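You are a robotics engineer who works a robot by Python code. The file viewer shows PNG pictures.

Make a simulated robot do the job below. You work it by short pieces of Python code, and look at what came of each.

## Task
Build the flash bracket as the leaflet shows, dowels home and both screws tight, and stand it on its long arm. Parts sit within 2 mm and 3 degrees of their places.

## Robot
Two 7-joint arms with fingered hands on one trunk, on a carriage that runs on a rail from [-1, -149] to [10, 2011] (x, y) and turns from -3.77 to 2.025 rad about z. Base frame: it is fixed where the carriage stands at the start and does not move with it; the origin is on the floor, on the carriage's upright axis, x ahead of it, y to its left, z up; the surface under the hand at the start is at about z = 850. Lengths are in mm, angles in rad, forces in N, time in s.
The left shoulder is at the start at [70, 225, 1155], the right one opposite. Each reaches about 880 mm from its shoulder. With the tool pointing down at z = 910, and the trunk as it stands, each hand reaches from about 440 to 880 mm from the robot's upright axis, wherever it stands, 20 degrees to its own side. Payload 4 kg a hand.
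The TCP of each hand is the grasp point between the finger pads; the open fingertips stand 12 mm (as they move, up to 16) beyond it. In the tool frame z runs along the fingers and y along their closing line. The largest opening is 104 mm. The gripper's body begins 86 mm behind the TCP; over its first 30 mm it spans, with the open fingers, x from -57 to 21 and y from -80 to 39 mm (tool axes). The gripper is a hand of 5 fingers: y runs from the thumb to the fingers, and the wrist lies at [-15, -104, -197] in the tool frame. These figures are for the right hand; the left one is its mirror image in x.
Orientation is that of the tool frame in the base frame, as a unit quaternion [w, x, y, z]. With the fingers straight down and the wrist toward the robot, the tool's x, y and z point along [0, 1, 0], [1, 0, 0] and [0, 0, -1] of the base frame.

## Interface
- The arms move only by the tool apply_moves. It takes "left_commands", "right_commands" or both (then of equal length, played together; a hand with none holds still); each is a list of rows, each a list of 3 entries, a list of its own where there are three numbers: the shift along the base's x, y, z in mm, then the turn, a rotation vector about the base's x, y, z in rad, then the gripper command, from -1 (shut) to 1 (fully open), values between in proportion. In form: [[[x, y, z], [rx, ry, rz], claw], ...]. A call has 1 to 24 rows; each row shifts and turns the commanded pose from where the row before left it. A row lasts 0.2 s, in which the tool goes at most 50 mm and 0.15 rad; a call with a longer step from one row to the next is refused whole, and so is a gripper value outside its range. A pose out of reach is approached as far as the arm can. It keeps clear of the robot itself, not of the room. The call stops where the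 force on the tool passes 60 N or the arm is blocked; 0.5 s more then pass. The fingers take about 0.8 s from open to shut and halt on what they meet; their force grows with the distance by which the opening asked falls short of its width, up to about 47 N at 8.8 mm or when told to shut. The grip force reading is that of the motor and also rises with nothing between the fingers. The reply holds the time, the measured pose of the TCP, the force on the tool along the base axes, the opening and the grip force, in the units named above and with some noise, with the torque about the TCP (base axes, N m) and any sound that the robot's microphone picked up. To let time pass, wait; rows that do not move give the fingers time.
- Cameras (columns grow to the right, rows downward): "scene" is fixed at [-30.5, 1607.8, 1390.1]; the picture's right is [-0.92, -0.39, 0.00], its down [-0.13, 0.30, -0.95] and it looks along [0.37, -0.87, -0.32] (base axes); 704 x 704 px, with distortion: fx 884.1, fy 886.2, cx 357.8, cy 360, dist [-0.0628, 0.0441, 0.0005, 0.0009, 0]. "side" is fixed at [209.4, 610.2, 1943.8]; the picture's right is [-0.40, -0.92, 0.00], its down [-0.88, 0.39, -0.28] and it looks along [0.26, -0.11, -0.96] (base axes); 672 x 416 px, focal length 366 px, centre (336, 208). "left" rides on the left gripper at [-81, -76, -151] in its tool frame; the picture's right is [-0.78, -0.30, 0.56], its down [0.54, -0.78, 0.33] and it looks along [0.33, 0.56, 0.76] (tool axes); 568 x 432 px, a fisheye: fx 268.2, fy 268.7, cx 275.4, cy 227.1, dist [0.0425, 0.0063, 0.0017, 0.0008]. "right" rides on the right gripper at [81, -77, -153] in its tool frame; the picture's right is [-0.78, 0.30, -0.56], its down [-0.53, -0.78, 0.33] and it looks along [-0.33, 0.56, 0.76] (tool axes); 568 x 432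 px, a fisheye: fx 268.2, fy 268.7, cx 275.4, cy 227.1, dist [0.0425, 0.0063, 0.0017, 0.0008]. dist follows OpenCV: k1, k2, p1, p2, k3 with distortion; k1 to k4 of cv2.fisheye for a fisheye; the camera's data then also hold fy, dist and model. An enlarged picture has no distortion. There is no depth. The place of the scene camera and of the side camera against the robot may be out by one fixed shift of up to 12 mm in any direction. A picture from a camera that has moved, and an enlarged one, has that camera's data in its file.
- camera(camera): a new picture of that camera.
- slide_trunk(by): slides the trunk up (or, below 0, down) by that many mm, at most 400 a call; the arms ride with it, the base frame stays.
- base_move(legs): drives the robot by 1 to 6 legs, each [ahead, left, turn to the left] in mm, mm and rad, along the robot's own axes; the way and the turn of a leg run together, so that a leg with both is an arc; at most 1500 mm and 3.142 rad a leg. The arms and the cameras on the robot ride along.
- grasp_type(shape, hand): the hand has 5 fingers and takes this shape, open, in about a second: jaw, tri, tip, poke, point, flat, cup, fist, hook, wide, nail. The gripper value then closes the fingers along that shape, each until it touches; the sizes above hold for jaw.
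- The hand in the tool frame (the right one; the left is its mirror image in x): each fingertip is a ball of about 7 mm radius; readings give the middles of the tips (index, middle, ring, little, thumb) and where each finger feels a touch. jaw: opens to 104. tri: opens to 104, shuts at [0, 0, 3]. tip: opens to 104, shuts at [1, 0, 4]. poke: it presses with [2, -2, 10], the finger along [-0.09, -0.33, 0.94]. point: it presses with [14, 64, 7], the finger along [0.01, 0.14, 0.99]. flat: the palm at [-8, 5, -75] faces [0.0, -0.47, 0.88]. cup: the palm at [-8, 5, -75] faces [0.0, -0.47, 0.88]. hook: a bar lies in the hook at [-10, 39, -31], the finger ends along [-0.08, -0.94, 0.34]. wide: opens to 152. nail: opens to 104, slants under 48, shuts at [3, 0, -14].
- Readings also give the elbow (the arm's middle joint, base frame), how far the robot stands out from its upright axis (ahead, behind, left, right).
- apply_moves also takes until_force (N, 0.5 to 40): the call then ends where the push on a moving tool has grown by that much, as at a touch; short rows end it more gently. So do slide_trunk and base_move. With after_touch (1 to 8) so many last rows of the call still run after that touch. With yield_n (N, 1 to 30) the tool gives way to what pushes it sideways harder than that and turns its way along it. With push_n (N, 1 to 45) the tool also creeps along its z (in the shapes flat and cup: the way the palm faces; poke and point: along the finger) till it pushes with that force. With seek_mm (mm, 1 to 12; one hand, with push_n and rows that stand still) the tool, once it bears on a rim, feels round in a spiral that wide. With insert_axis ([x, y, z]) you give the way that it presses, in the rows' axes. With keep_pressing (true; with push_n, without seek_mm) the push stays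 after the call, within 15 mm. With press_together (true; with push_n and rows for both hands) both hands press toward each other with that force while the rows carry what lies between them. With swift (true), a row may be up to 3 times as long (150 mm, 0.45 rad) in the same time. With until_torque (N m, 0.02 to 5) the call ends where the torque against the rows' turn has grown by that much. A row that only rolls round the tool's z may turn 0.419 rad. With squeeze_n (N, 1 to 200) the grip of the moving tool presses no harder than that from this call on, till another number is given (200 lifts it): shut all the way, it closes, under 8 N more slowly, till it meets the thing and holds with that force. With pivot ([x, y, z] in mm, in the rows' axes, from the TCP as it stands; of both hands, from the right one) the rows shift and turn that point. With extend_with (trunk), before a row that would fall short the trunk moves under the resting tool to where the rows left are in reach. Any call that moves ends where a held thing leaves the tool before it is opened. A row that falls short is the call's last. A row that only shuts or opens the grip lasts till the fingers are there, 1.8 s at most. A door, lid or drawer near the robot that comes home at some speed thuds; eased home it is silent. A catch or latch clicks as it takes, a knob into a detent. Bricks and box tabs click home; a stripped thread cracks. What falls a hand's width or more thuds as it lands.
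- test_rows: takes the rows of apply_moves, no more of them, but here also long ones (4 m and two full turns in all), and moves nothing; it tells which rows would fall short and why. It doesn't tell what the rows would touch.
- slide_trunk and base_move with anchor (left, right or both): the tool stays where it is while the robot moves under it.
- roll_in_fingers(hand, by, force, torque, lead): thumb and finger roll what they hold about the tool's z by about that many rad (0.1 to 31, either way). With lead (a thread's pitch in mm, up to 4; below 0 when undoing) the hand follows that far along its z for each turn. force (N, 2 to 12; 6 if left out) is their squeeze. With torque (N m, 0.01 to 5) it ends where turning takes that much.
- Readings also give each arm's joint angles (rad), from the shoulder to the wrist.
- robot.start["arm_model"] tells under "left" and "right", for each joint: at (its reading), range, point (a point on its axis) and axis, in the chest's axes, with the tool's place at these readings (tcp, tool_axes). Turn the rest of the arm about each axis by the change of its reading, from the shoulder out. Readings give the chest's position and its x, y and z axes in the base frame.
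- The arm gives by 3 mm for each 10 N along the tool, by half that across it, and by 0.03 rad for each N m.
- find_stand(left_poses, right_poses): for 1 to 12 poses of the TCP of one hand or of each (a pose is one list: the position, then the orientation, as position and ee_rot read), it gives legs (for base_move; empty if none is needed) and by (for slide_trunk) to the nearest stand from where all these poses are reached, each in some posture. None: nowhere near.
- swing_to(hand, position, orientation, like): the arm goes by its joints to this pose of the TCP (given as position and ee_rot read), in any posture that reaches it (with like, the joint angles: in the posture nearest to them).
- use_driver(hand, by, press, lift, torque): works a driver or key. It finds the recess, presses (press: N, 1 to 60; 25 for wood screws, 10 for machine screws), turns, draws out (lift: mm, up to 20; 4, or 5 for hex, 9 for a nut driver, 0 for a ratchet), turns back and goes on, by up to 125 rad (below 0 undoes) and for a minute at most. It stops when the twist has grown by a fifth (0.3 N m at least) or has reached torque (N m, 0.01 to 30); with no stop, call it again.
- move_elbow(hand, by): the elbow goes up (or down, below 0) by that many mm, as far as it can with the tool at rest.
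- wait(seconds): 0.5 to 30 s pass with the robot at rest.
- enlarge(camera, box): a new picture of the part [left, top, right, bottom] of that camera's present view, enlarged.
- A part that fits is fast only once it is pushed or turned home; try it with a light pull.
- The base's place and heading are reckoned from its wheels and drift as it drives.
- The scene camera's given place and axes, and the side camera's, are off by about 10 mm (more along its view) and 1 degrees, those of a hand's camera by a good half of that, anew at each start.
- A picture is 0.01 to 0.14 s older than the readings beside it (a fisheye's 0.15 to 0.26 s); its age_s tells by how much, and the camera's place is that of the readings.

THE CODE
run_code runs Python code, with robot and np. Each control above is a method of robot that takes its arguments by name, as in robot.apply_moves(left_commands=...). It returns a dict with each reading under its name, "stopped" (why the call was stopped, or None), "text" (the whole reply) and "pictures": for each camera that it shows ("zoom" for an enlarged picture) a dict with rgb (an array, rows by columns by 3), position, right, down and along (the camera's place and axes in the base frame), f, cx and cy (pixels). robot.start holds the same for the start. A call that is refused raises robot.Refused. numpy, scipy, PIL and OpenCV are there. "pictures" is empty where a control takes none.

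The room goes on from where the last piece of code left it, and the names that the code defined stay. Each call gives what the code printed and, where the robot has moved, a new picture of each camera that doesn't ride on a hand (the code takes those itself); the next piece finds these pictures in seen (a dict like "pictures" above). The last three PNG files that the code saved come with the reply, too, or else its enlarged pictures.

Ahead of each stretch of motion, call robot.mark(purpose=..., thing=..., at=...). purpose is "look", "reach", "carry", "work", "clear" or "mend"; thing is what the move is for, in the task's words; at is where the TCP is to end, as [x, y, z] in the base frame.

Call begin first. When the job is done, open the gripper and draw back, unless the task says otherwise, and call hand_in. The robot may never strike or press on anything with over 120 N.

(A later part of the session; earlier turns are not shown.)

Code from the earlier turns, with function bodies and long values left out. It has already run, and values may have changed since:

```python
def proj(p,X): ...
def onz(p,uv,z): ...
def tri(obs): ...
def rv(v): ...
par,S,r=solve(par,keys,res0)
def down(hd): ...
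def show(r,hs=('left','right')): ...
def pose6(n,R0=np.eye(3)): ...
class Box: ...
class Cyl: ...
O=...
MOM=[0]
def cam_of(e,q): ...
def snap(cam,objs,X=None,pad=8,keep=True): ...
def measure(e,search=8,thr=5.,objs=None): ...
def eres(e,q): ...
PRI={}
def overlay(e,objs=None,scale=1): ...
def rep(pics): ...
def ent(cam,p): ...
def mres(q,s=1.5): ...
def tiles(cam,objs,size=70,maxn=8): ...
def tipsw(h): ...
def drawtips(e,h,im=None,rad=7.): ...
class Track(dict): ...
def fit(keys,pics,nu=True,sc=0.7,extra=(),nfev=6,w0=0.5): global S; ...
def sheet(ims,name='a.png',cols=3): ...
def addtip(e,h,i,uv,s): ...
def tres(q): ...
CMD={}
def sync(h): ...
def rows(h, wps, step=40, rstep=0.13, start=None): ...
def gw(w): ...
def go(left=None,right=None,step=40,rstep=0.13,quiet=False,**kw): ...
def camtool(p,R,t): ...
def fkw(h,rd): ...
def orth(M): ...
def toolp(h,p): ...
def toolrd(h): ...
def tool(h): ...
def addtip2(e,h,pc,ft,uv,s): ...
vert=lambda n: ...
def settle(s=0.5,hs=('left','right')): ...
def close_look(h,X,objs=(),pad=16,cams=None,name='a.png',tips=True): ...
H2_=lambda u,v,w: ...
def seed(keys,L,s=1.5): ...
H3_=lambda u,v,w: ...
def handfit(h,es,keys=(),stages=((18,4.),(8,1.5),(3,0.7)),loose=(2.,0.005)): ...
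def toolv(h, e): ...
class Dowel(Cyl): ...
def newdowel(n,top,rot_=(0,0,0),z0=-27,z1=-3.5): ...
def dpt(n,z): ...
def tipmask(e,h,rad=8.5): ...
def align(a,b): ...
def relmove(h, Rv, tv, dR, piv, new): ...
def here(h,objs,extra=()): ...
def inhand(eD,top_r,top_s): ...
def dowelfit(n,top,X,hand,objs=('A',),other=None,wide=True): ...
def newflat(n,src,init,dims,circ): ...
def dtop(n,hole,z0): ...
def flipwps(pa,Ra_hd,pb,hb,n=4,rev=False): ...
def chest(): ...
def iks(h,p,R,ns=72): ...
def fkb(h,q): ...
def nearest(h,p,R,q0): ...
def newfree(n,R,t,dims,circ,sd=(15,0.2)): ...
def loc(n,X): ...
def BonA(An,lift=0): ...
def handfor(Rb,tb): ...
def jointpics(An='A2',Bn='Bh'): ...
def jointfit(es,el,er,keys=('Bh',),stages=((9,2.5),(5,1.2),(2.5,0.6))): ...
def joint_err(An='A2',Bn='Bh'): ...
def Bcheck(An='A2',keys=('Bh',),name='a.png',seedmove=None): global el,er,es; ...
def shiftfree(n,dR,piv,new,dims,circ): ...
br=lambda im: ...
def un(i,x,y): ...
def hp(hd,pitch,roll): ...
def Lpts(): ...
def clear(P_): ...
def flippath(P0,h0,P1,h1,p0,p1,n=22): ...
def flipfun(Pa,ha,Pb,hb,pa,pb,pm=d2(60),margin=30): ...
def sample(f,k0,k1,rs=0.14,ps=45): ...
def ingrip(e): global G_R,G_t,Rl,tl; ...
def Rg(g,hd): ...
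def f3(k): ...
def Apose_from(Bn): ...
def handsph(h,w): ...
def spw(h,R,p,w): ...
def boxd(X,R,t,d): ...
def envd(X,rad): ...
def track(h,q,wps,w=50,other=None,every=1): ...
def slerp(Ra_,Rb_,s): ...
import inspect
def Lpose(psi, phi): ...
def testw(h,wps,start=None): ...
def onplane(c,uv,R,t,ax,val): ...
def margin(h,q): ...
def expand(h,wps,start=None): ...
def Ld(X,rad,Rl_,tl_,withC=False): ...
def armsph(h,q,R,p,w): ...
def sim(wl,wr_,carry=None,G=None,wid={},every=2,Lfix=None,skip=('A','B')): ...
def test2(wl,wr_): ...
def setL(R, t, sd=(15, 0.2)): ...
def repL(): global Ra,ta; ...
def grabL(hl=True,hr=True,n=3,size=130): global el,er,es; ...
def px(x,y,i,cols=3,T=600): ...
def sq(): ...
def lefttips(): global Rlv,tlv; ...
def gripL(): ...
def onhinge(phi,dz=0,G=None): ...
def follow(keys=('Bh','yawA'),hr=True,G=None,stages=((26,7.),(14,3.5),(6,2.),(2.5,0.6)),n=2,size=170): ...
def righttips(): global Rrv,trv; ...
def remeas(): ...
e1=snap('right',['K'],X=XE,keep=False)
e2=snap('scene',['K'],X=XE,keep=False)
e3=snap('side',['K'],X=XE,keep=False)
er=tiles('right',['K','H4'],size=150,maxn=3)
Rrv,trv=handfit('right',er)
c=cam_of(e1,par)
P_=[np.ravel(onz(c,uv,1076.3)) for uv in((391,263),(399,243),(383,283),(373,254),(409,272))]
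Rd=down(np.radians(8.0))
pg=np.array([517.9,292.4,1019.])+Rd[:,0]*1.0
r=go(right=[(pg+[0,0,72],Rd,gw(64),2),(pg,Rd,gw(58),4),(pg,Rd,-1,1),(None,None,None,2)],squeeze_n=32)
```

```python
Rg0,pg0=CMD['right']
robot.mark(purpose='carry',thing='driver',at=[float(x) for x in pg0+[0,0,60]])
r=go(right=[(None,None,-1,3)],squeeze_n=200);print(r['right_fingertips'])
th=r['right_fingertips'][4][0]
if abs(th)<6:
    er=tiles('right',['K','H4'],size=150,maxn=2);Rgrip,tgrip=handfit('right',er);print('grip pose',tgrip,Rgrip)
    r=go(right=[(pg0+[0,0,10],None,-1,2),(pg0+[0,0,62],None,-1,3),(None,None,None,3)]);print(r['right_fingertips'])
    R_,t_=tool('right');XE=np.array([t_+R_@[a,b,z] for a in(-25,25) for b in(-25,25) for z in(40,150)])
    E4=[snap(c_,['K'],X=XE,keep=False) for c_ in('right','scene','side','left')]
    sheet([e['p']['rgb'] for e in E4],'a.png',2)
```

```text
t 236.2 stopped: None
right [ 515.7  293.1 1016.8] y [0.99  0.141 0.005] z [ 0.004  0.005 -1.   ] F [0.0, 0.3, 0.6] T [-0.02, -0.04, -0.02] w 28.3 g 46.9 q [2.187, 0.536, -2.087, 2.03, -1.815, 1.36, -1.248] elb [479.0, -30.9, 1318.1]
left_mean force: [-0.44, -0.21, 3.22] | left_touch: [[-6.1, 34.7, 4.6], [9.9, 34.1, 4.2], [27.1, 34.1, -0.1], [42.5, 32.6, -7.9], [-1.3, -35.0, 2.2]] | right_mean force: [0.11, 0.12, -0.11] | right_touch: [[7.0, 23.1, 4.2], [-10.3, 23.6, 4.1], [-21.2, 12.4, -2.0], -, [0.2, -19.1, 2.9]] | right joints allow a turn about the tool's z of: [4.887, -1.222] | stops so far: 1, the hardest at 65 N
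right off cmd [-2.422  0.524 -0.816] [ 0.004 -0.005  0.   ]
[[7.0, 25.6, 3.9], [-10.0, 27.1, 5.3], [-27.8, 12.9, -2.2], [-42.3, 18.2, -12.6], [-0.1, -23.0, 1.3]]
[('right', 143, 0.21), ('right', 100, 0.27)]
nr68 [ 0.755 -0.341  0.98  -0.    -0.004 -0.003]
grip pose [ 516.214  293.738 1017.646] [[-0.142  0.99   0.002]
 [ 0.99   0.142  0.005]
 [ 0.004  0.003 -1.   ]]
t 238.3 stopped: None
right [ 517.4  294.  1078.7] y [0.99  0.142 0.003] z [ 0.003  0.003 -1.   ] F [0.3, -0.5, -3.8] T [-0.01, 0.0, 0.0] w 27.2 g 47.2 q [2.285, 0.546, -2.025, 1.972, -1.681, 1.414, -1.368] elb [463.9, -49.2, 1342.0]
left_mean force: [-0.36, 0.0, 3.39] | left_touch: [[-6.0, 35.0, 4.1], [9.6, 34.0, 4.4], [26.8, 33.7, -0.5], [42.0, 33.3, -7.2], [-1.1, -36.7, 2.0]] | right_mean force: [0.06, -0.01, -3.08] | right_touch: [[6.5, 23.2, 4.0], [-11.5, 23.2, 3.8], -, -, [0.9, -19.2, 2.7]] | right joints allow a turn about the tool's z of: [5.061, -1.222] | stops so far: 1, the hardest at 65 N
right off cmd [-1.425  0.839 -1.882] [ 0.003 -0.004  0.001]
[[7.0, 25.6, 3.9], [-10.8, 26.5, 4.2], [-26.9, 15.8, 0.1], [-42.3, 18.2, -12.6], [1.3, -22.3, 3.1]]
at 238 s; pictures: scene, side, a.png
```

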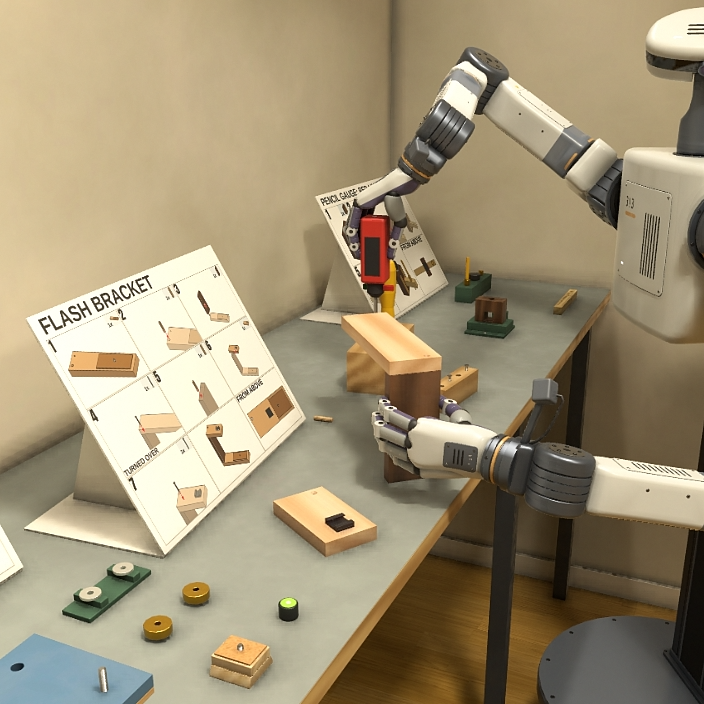

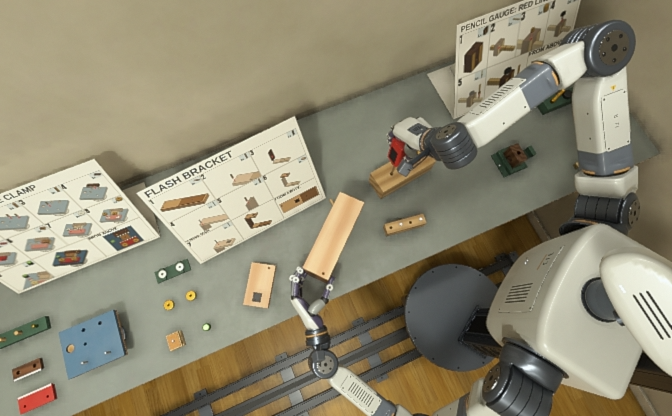

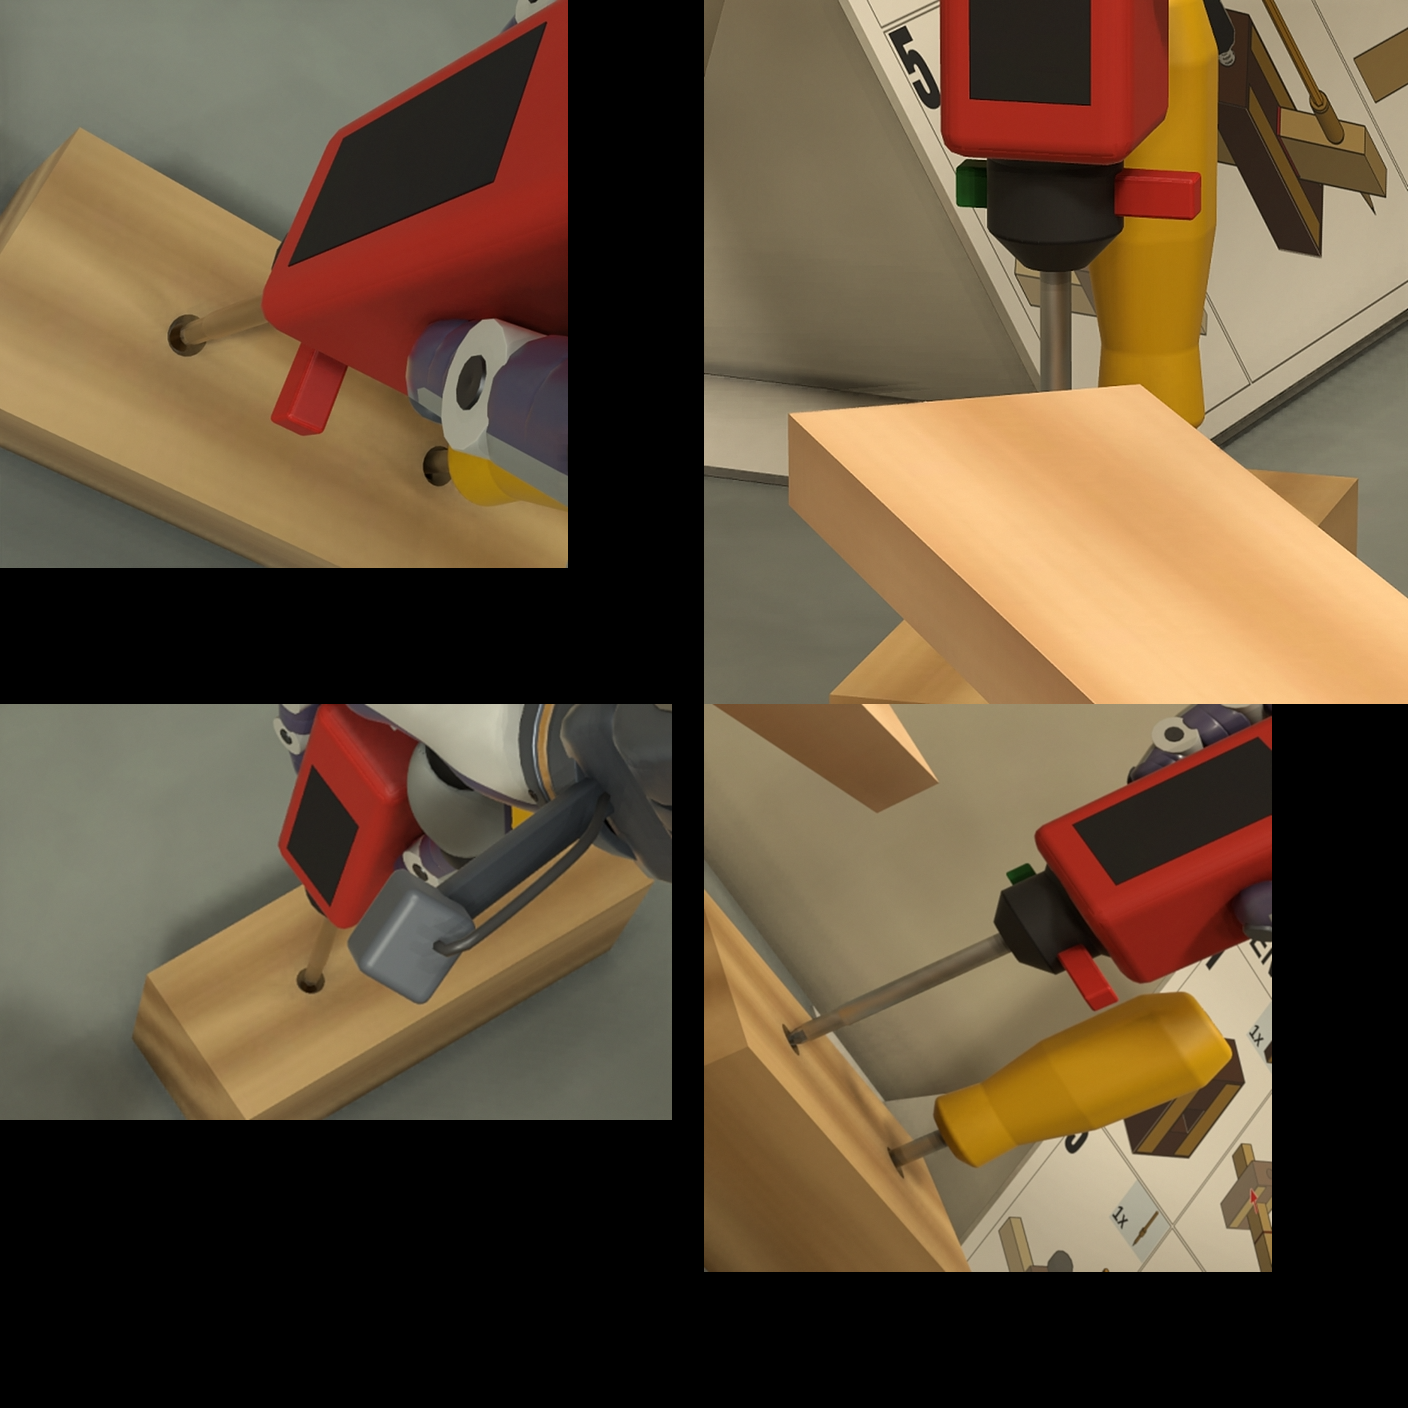

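```python
R_,t_=CMD['right'];pS=np.array([372.,328.5,898+20+166]);Rd2=down(np.radians(15))
wr_=[(t_+[0,0,26],None,-1,2),(np.r_[t_[:2]*0.6+pS[:2]*0.4,1108],rv([0,0,np.radians(3)])@R_,-1,2),(pS,Rd2,-1,4),(None,None,None,3)]
Q=sim(None,wr_,wid={'left':70,'right':42},every=2,skip=('driver',));test2(None,wr_)
robot.mark(purpose='carry',thing='driver',at=[float(x) for x in pS])
r=go(right=wr_);print(r['right_fingertips'])
R_,t_=tool('right');XE=np.array([t_+R_@[a,b,z] for a in(-10,10) for b in(-10,10) for z in(140,200)])
E4=[snap(c_,['H4'],X=XE) for c_ in('right','scene','side','left')]
sheet([e['p']['rgb'] for e in E4],'a.png',2)
```

```text
2 hands 358 Lmin z 1.0
    r [ 518.  293. 1107.] [ 2.33  0.55 -2.    1.93 -1.62  1.45 -1.43] e0 elb [ 456.  -51. 1351.] L (158, 326) {}
4 hands 325 Lmin z 1.0
    r [ 459.  307. 1108.] [ 2.35  0.47 -1.94  2.02 -1.57  1.47 -1.33] e0 elb [ 445.  -30. 1366.] L (134, 305) {}
6 hands 297 Lmin z 1.0
    r [ 416.  318. 1096.] [ 2.36  0.4  -1.9   2.08 -1.54  1.47 -1.22] e0 elb [ 437.   -6. 1374.] L (112, 283) {}
8 hands 269 Lmin z 1.0
    r [ 372.  328. 1084.] [ 2.36  0.31 -1.86  2.12 -1.52  1.46 -1.12] e0 elb [ 426.   22. 1381.] L (106, 255) {}
10 hands 269 Lmin z 1.0
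    r [ 372.  328. 1084.] [ 2.36  0.31 -1.86  2.12 -1.52  1.46 -1.12] e0 elb [ 426.   22. 1381.] L (106, 255) {}
11 hands 269 Lmin z 1.0
    r [ 372.  328. 1084.] [ 2.36  0.31 -1.86  2.12 -1.52  1.46 -1.12] e0 elb [ 426.   22. 1381.] L (106, 255) {}
11 rows: every row is in reach
t 241.0 stopped: None
right [ 371.2  325.6 1084. ] y [0.967 0.257 0.   ] z [ 0.  0. -1.] F [-0.9, 0.4, -3.1] T [0.03, 0.02, 0.02] w 27.0 g 47.4 q [2.36, 0.309, -1.859, 2.126, -1.518, 1.463, -1.112] elb [423.4, 24.0, 1382.5]
left_mean force: [0.0, -0.12, 4.26] | left_touch: [[-5.4, 35.2, 4.6], [10.6, 33.9, 3.9], [27.0, 34.3, -0.5], [42.5, 31.7, -7.9], [-1.4, -35.7, 2.8]] | right_mean force: [-0.27, 0.01, -3.32] | right_touch: [[7.4, 23.2, 4.1], [-11.7, 22.1, 3.1], [-20.3, 18.2, 0.3], -, [0.9, -18.9, 2.8]] | right joints allow a turn about the tool's z of: [5.061, -1.571] | stops so far: 1, the hardest at 65 N
right off cmd [-0.697 -2.758  0.914] [ 0.001 -0.001 -0.006]
[[6.4, 26.7, 4.0], [-11.4, 25.9, 3.3], [-28.0, 17.2, 0.0], [-42.3, 18.2, -12.6], [1.5, -23.8, 3.2]]
at 241 s; pictures: scene, side, a.png
```

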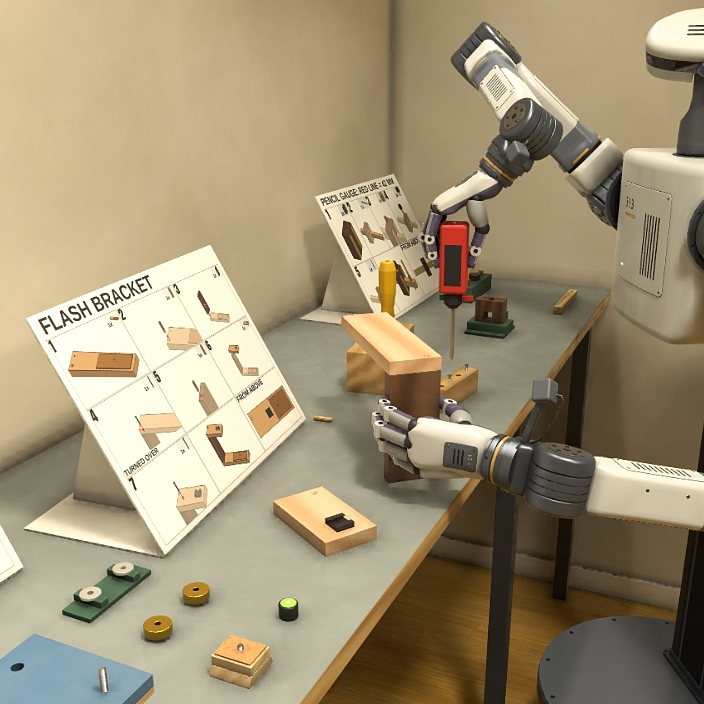

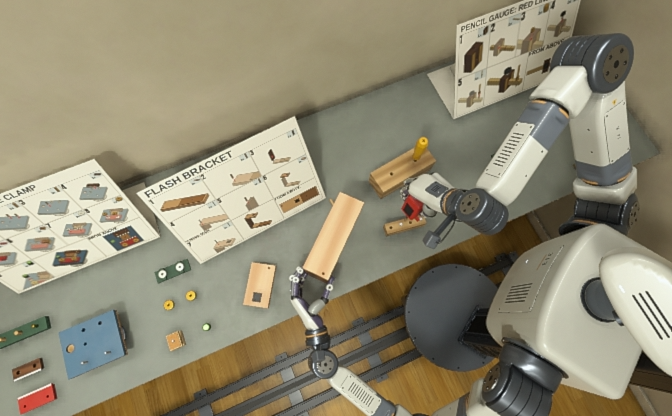

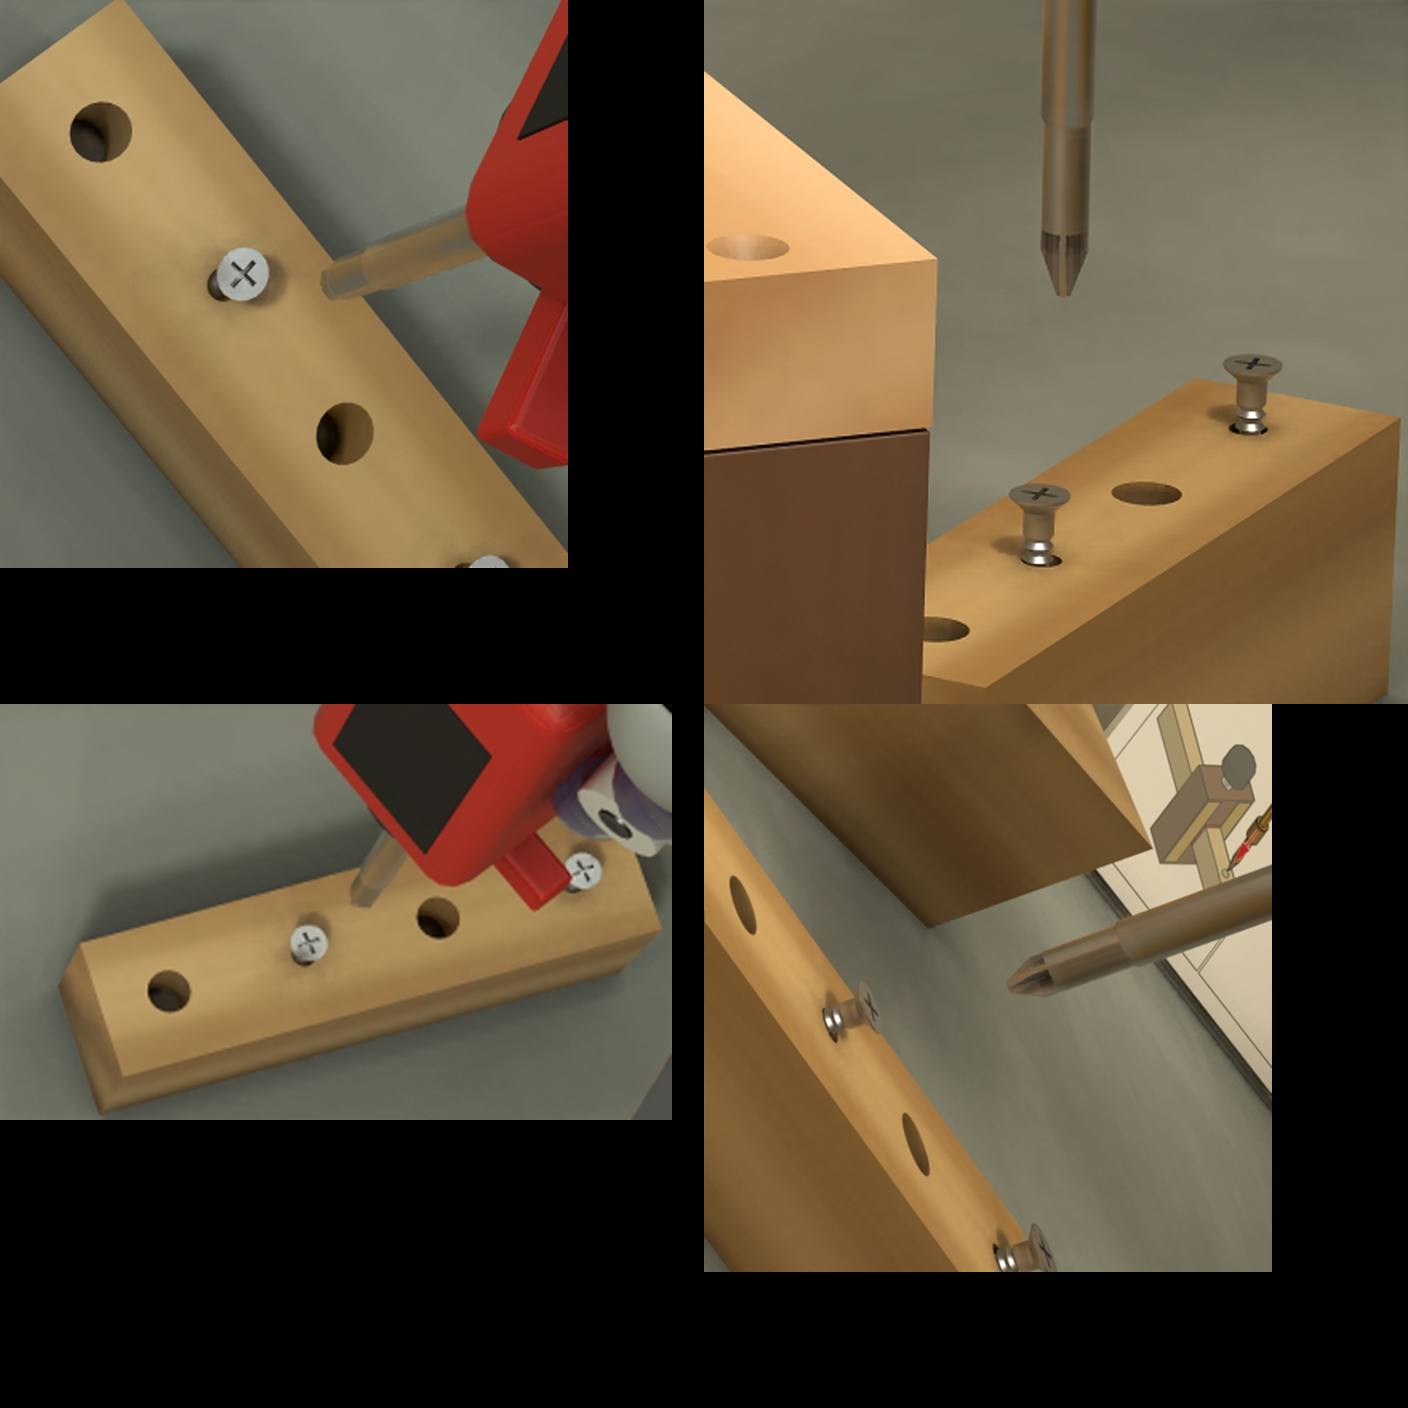

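```python
def rel(E,ref,oth,X0=None,w=None):
    # triangulate ref; then oth, with each camera's error at ref taken off
    C=[cam_of(e,par) for e in E];X,res=tri([(c,u) for c,u in zip(C,ref) if u is not None]);X=X if X0 is None else np.array(X0,float)
    ob=[(c,np.array(o_,float)+(proj(c,X[None])[0]-u if u is not None else 0)) for c,u,o_ in zip(C,ref,oth) if o_ is not None];Y,res2=tri(ob);print('ref',X,np.round(res,1),'other',Y,np.round(res2,2),'diff',Y-X);return X,Y
Xh,Xt=rel(E4,[(243,274),(1040-704,495),(309,944-704),(870-704,1006-704)],[(324,285),(1063-704,296),(357,902-704),(1006-704,991-704)])
print(rel(E4,[(243,274),(1040-704,495),(309,944-704),(870-704,1006-704)],[None,(1063-704,296),None,(1006-704,991-704)])[1])
er=tiles('right',['K','H4'],size=150,maxn=2);Rrv,trv=handfit('right',er);print(trv,'tip in tool',Rrv.T@(Xt-trv))
par['bit']=np.r_[Xt,0,0,0];PRI['bit']=(par['bit'].copy(),np.r_[[0.7]*3,0.05,0.05,1e-4]);O['bit']=Cyl(pose6('bit'),3.15,24,84,n=16)
def bitfit():
    X=O['bit'].pts(par);Eb=[snap(c_,['bit'],X=X,pad=8) for c_ in('scene','left')]+[snap('right',['bit'],X=X[[0,5,16,21]],pad=12)]
    Eb[2]['mask']=lambda uv,o:(np.arange(len(uv))%16)<5
    for s_,sc_ in((12,3.),(5,1.),(3,0.7)):
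        for e in Eb: measure(e,s_,thr=2.5)
        fit(['bit'],Eb,nu=False,sc=sc_,nfev=3)
    rep(Eb);print(par['bit'],S['bit'],'axis',O['bit'].pose(par)[0][:,2]);sheet([overlay(e) for e in Eb],'a.png',3)
bitfit()
```

```text
ref [372.798 329.718 897.559] [0.7 0.4 0.7 0.5] other [372.647 323.348 922.016] [0.51 0.31 0.66 0.65] diff [-0.15  -6.37  24.458]
ref [372.798 329.718 897.559] [0.7 0.4 0.7 0.5] other [373.704 320.469 921.116] [0.19 0.19] diff [ 0.907 -9.249 23.557]
[373.704 320.469 921.116]
[('right', 162, 0.17)]
nr70 [-0.764  0.13  -1.846  0.002 -0.    -0.004]
[ 370.041  326.663 1085.994] tip in tool [ -3.731   1.466 163.983]
[('scene', 32, 0.81), ('left', 30, 1.24), ('right', 8, 0.35)]
[372.784 323.252 922.015  -0.002   0.009   0.   ] [0.195 0.315 0.7   0.008 0.004 0.   ] axis [0.009 0.002 1.   ]
sheet scale 0.8522727272727273
at 241 s; pictures: a.png
```

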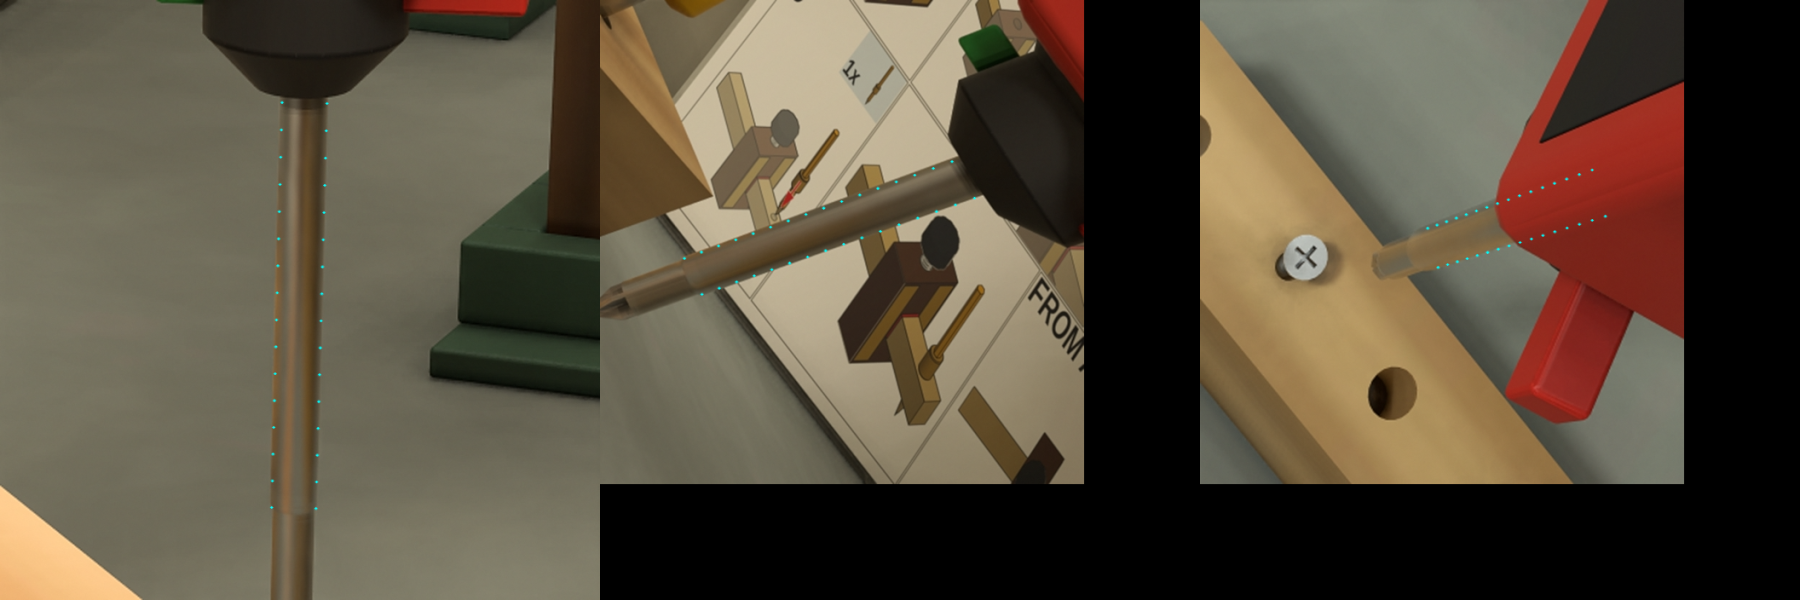

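```python
R_,t_=CMD['right'];robot.mark(purpose='reach',thing='screw',at=[float(x) for x in t_+[-0.1,7,-18]])
r=go(right=[(t_+[-0.1,7.0,-18],None,-1,3),(None,None,None,3)])
XE=np.array([Xh+[a,b,z] for a in(-7,7) for b in(-7,7) for z in(-8,24)])
E4=[snap(c_,['H4'],X=XE,pad=3,keep=False) for c_ in('right','scene','side','left')]
sheet([e['p']['rgb'] for e in E4],'a.png',2)
```

```text
t 242.7 stopped: None
right [ 370.   334.4 1065. ] y [0.967 0.257 0.   ] z [ 0.  0. -1.] F [-0.7, -0.1, -4.0] T [-0.02, 0.0, -0.02] w 27.1 g 46.9 q [2.325, 0.276, -1.881, 2.122, -1.56, 1.445, -1.072] elb [427.2, 36.4, 1372.9]
left_mean force: [-0.39, -0.02, 3.85] | left_touch: [[-6.3, 34.6, 4.4], [10.4, 34.3, 4.1], [26.7, 34.1, 0.0], [42.1, 33.4, -7.5], [-0.7, -36.1, 2.3]] | right_mean force: [0.13, 0.01, -3.29] | right_touch: [[7.6, 22.3, 3.7], [-8.8, 22.0, 4.8], -, -, [0.8, -19.7, 2.9]] | right joints allow a turn about the tool's z of: [4.887, -1.571] | stops so far: 1, the hardest at 65 N
right off cmd [-3.088 -0.931 -0.337] [-0.     0.    -0.006]
at 243 s; pictures: scene, side, a.png
```

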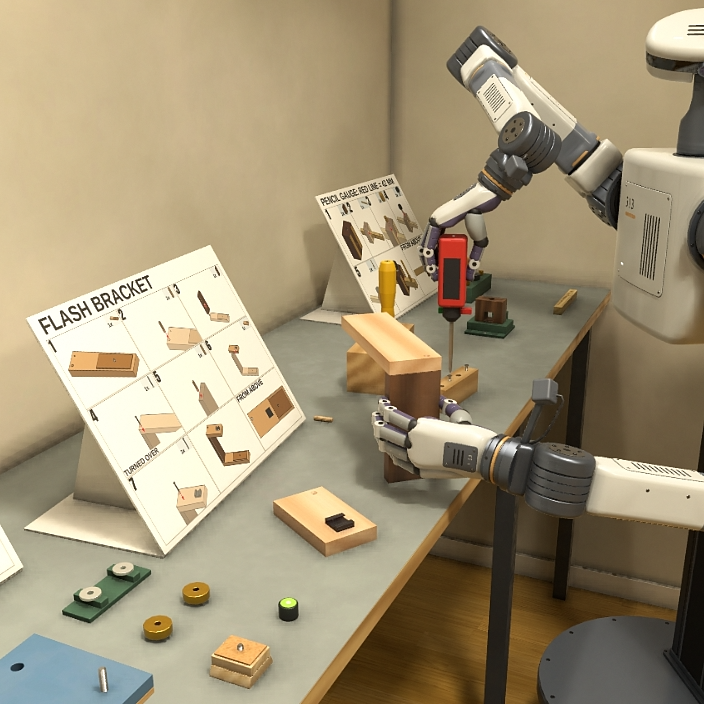

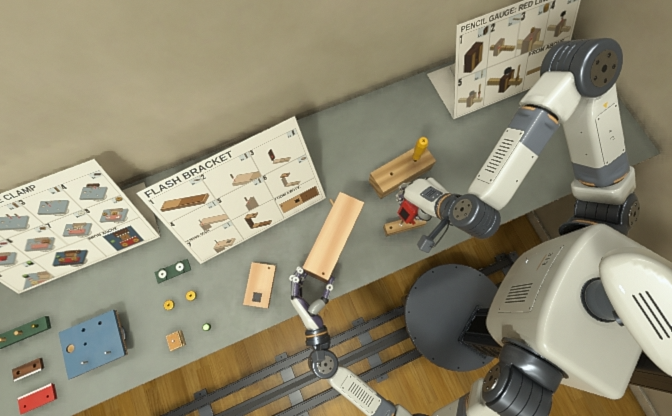

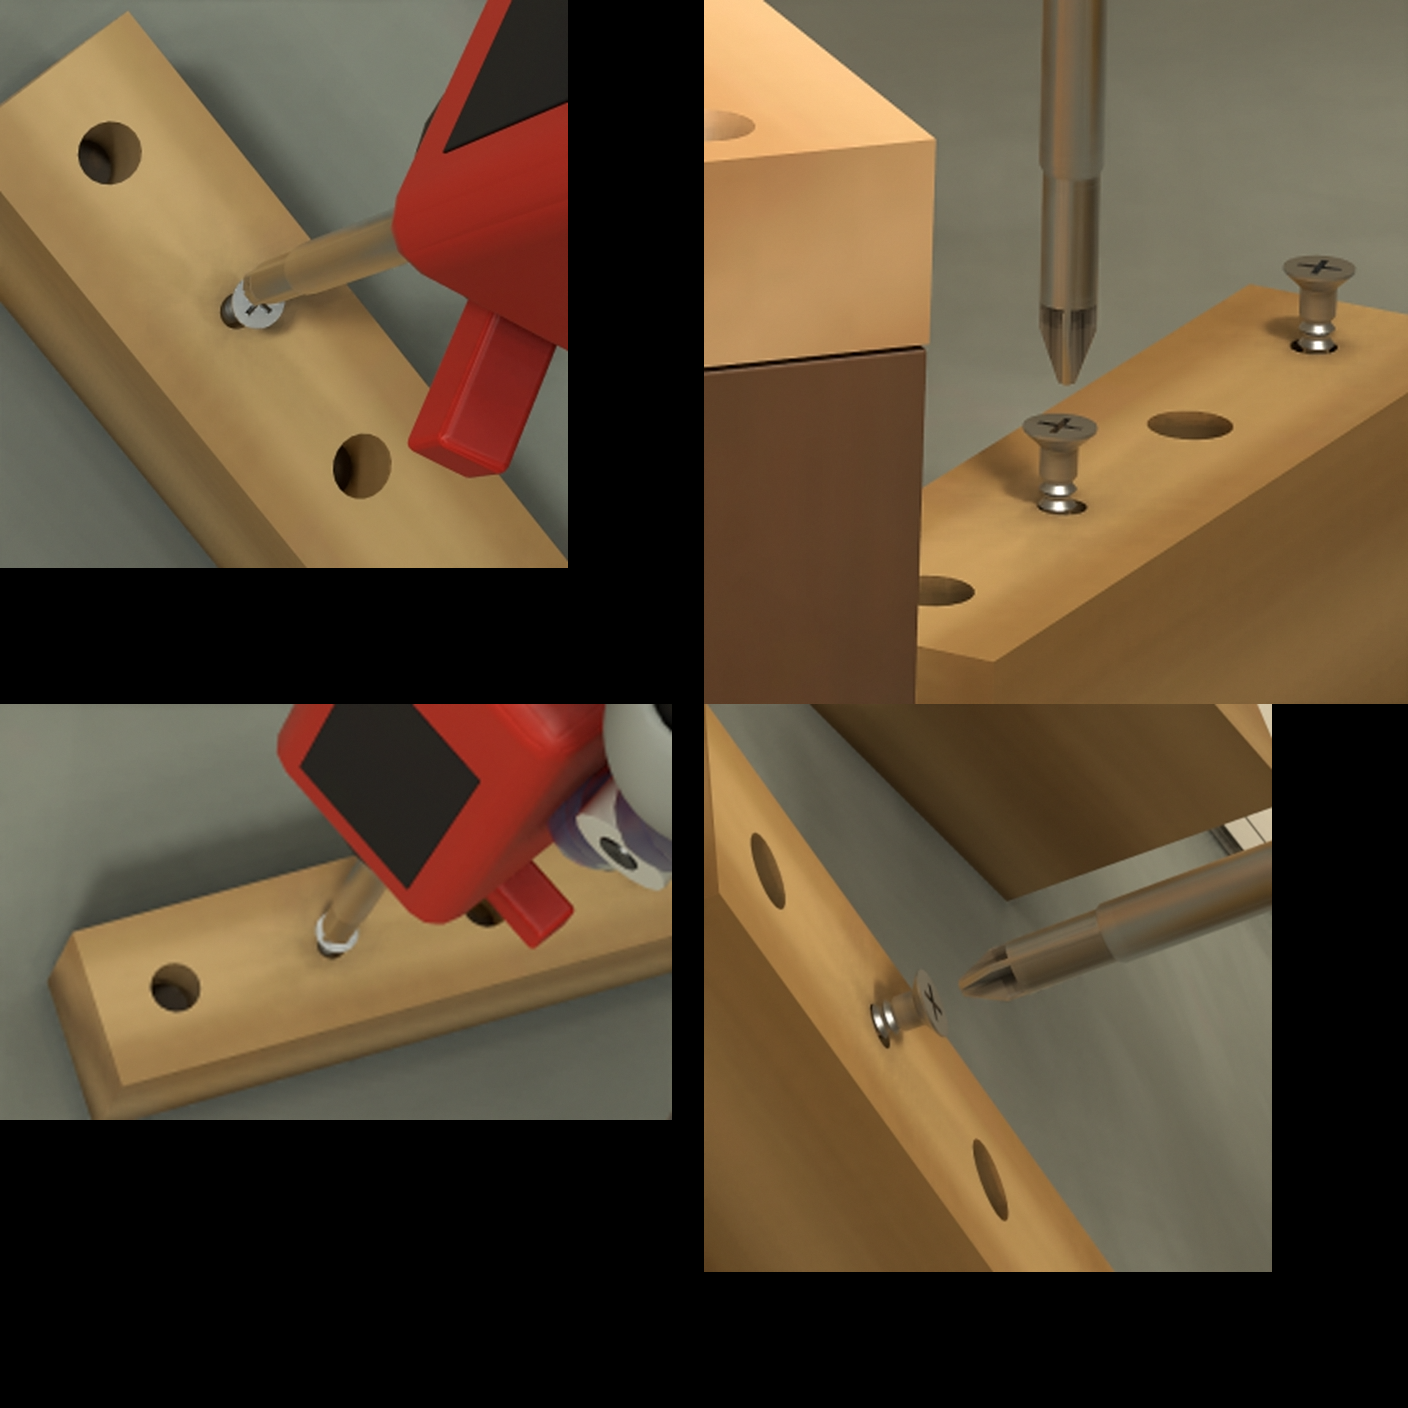

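```python
Xh,Xt=rel(E4,[(259,303),(1060-704,427),(337,937-704),(933-704,1003-704)],[(251,291),(1067-704,383),(336,929-704),(960-704,991-704)])
```

```text
ref [371.764 330.382 897.884] [1.1 0.9 0.3 0.5] other [371.172 332.25  903.269] [1.26 0.6  1.5  0.34] diff [-0.592  1.868  5.385]
at 243 s; pictures: none, as the robot has not moved
```

```python
R_,t_=CMD['right'];r=go(right=[(t_+[1.1,-2.2,0.3],None,-1,1),(None,None,None,3)])
E4=[snap(c_,['H4'],X=XE,pad=3,keep=False) for c_ in('right','scene','side','left')]
sheet([e['p']['rgb'] for e in E4],'a.png',2)
```

```text
t 244.0 stopped: None
right [ 372.3  332.4 1065.9] y [0.967 0.257 0.   ] z [ 0.  0. -1.] F [-0.3, 0.3, -3.3] T [-0.01, -0.02, -0.01] w 27.1 g 46.7 q [2.323, 0.283, -1.885, 2.128, -1.564, 1.445, -1.073] elb [430.4, 35.7, 1372.4]
left_mean force: [-0.29, 0.01, 3.98] | left_touch: [[-6.2, 34.8, 3.8], [10.5, 33.2, 4.0], [27.7, 33.1, 0.2], [41.5, 33.2, -7.9], [-0.7, -36.6, 2.5]] | right_mean force: [-0.02, 0.0, -3.38] | right_touch: [[7.3, 22.6, 3.6], [-9.5, 22.0, 3.9], -, -, [1.5, -19.6, 3.2]] | right joints allow a turn about the tool's z of: [4.887, -1.571] | stops so far: 1, the hardest at 65 N
right off cmd [-1.039 -1.31  -1.43 ] [-0.     0.    -0.003]
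at 244 s; pictures: scene, side, a.png
```

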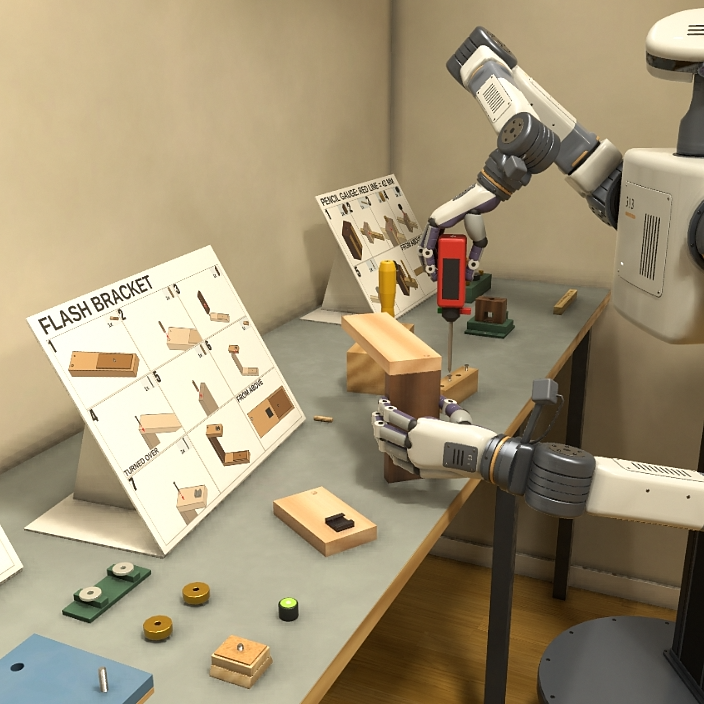

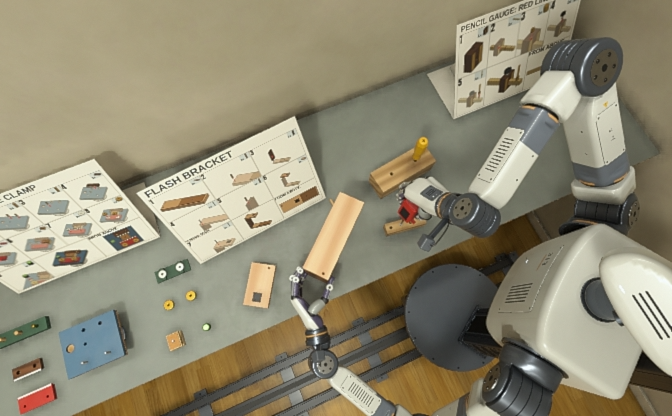

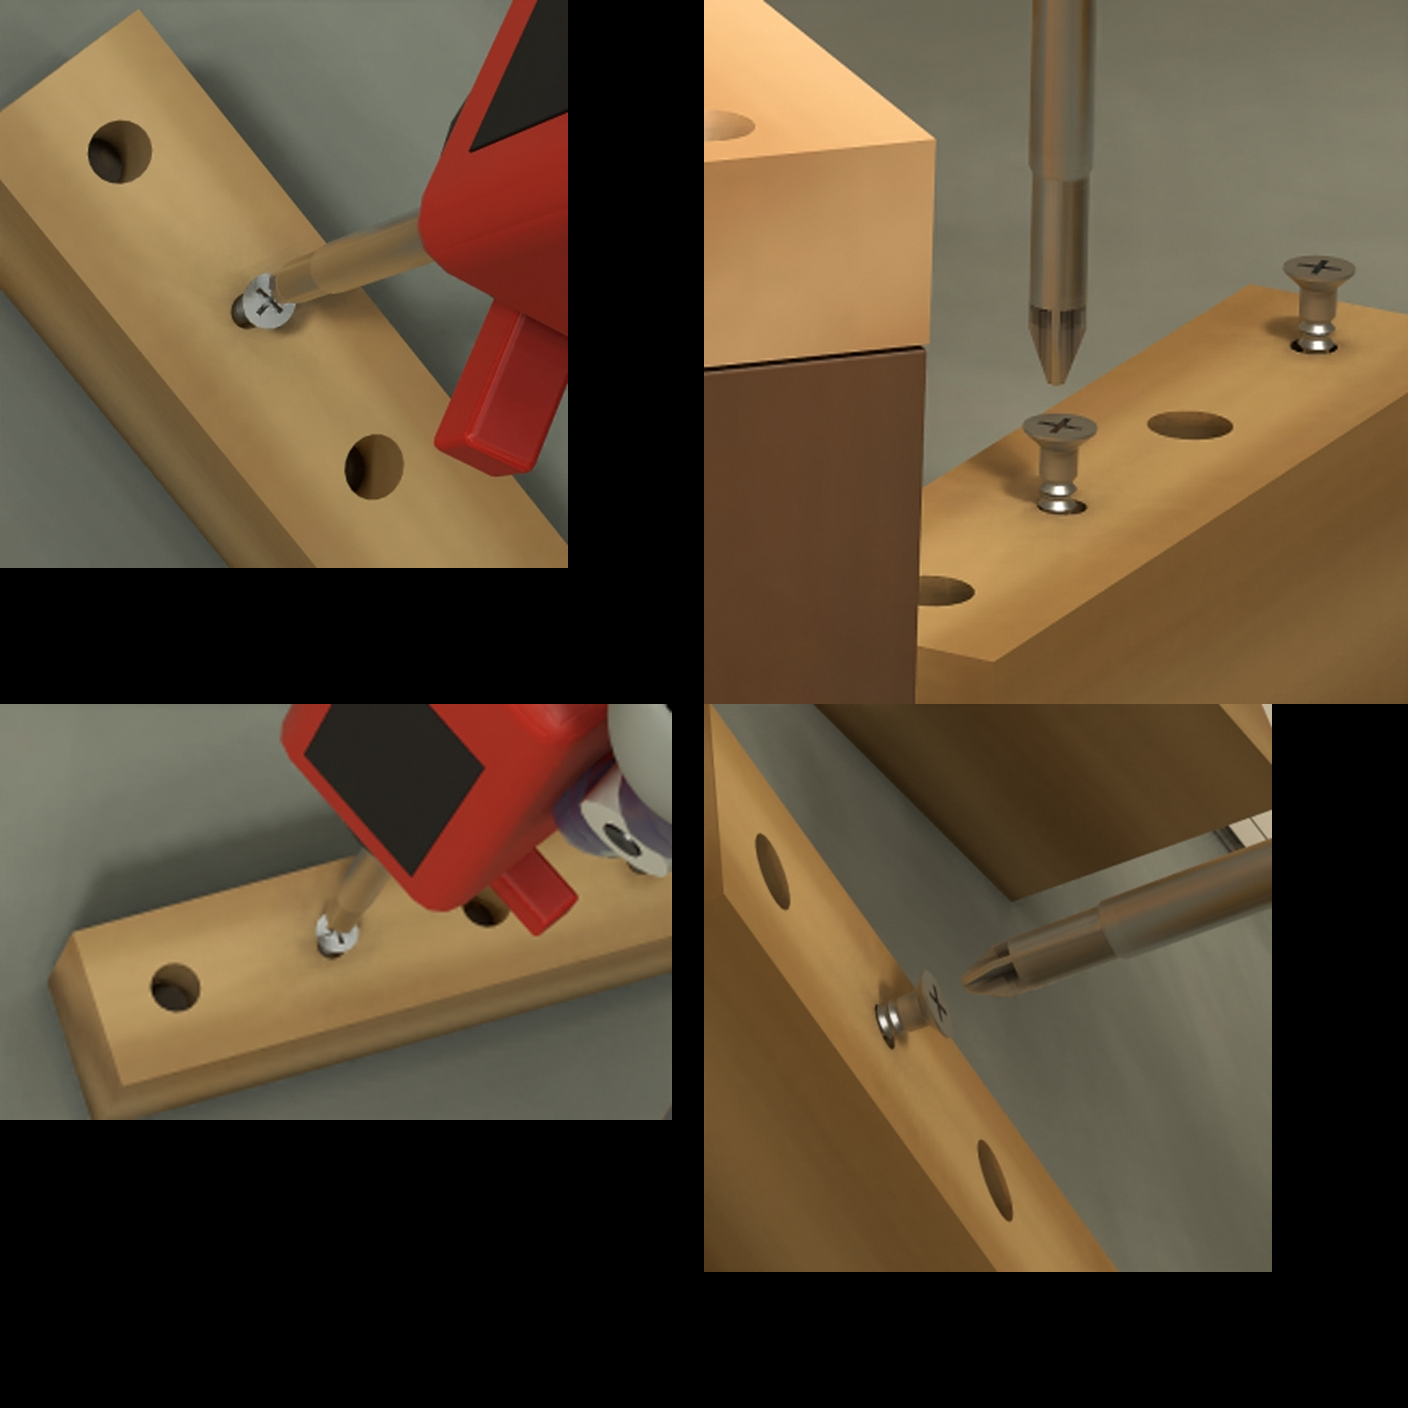

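```python
robot.mark(purpose='reach',thing='screw',at=[372.,332.,1080.])
r=robot.use_driver(hand='right',by=1,press=6,lift=20);MOM[0]+=1;show(r,('right',));print(r['right_fingertips'])
XE=np.array([Xh+[a,b,z] for a in(-7,7) for b in(-7,7) for z in(-12,40)])
E4=[snap(c_,['H4'],X=XE,pad=3,keep=False) for c_ in('right','scene','side','left')]
sheet([e['p']['rgb'] for e in E4],'a.png',2)
```

```text
t 281.0 stopped: None
right [ 372.4  327.9 1077.6] y [ 0.631 -0.775  0.004] z [ 0.019  0.011 -1.   ] F [0.4, -0.4, -3.4] T [0.0, -0.01, -0.03] w 27.0 g 46.9 q [2.302, 0.028, -1.95, 1.717, -1.038, 1.834, -0.269] elb [392.9, 108.0, 1372.2]
left_mean force: [0.06, 0.04, 3.28] | left_touch: [[-6.1, 34.3, 4.0], [10.3, 33.6, 4.2], [26.2, 33.3, -0.7], [42.2, 32.7, -9.5], [0.1, -36.2, 2.6]] | right_mean force: [-0.03, -0.06, -3.25] | right_touch: [[4.0, 23.2, 4.1], [-12.2, 21.8, 3.4], [-21.8, 14.6, -2.4], -, [0.6, -18.9, 3.7]] | stops so far: 1, the hardest at 65 N | turned: 0.0
[[3.9, 26.4, 3.7], [-11.5, 26.1, 5.4], [-26.9, 13.6, -1.2], [-42.3, 18.2, -12.6], [1.4, -23.3, 3.5]]
at 281 s; pictures: scene, side, a.png
```

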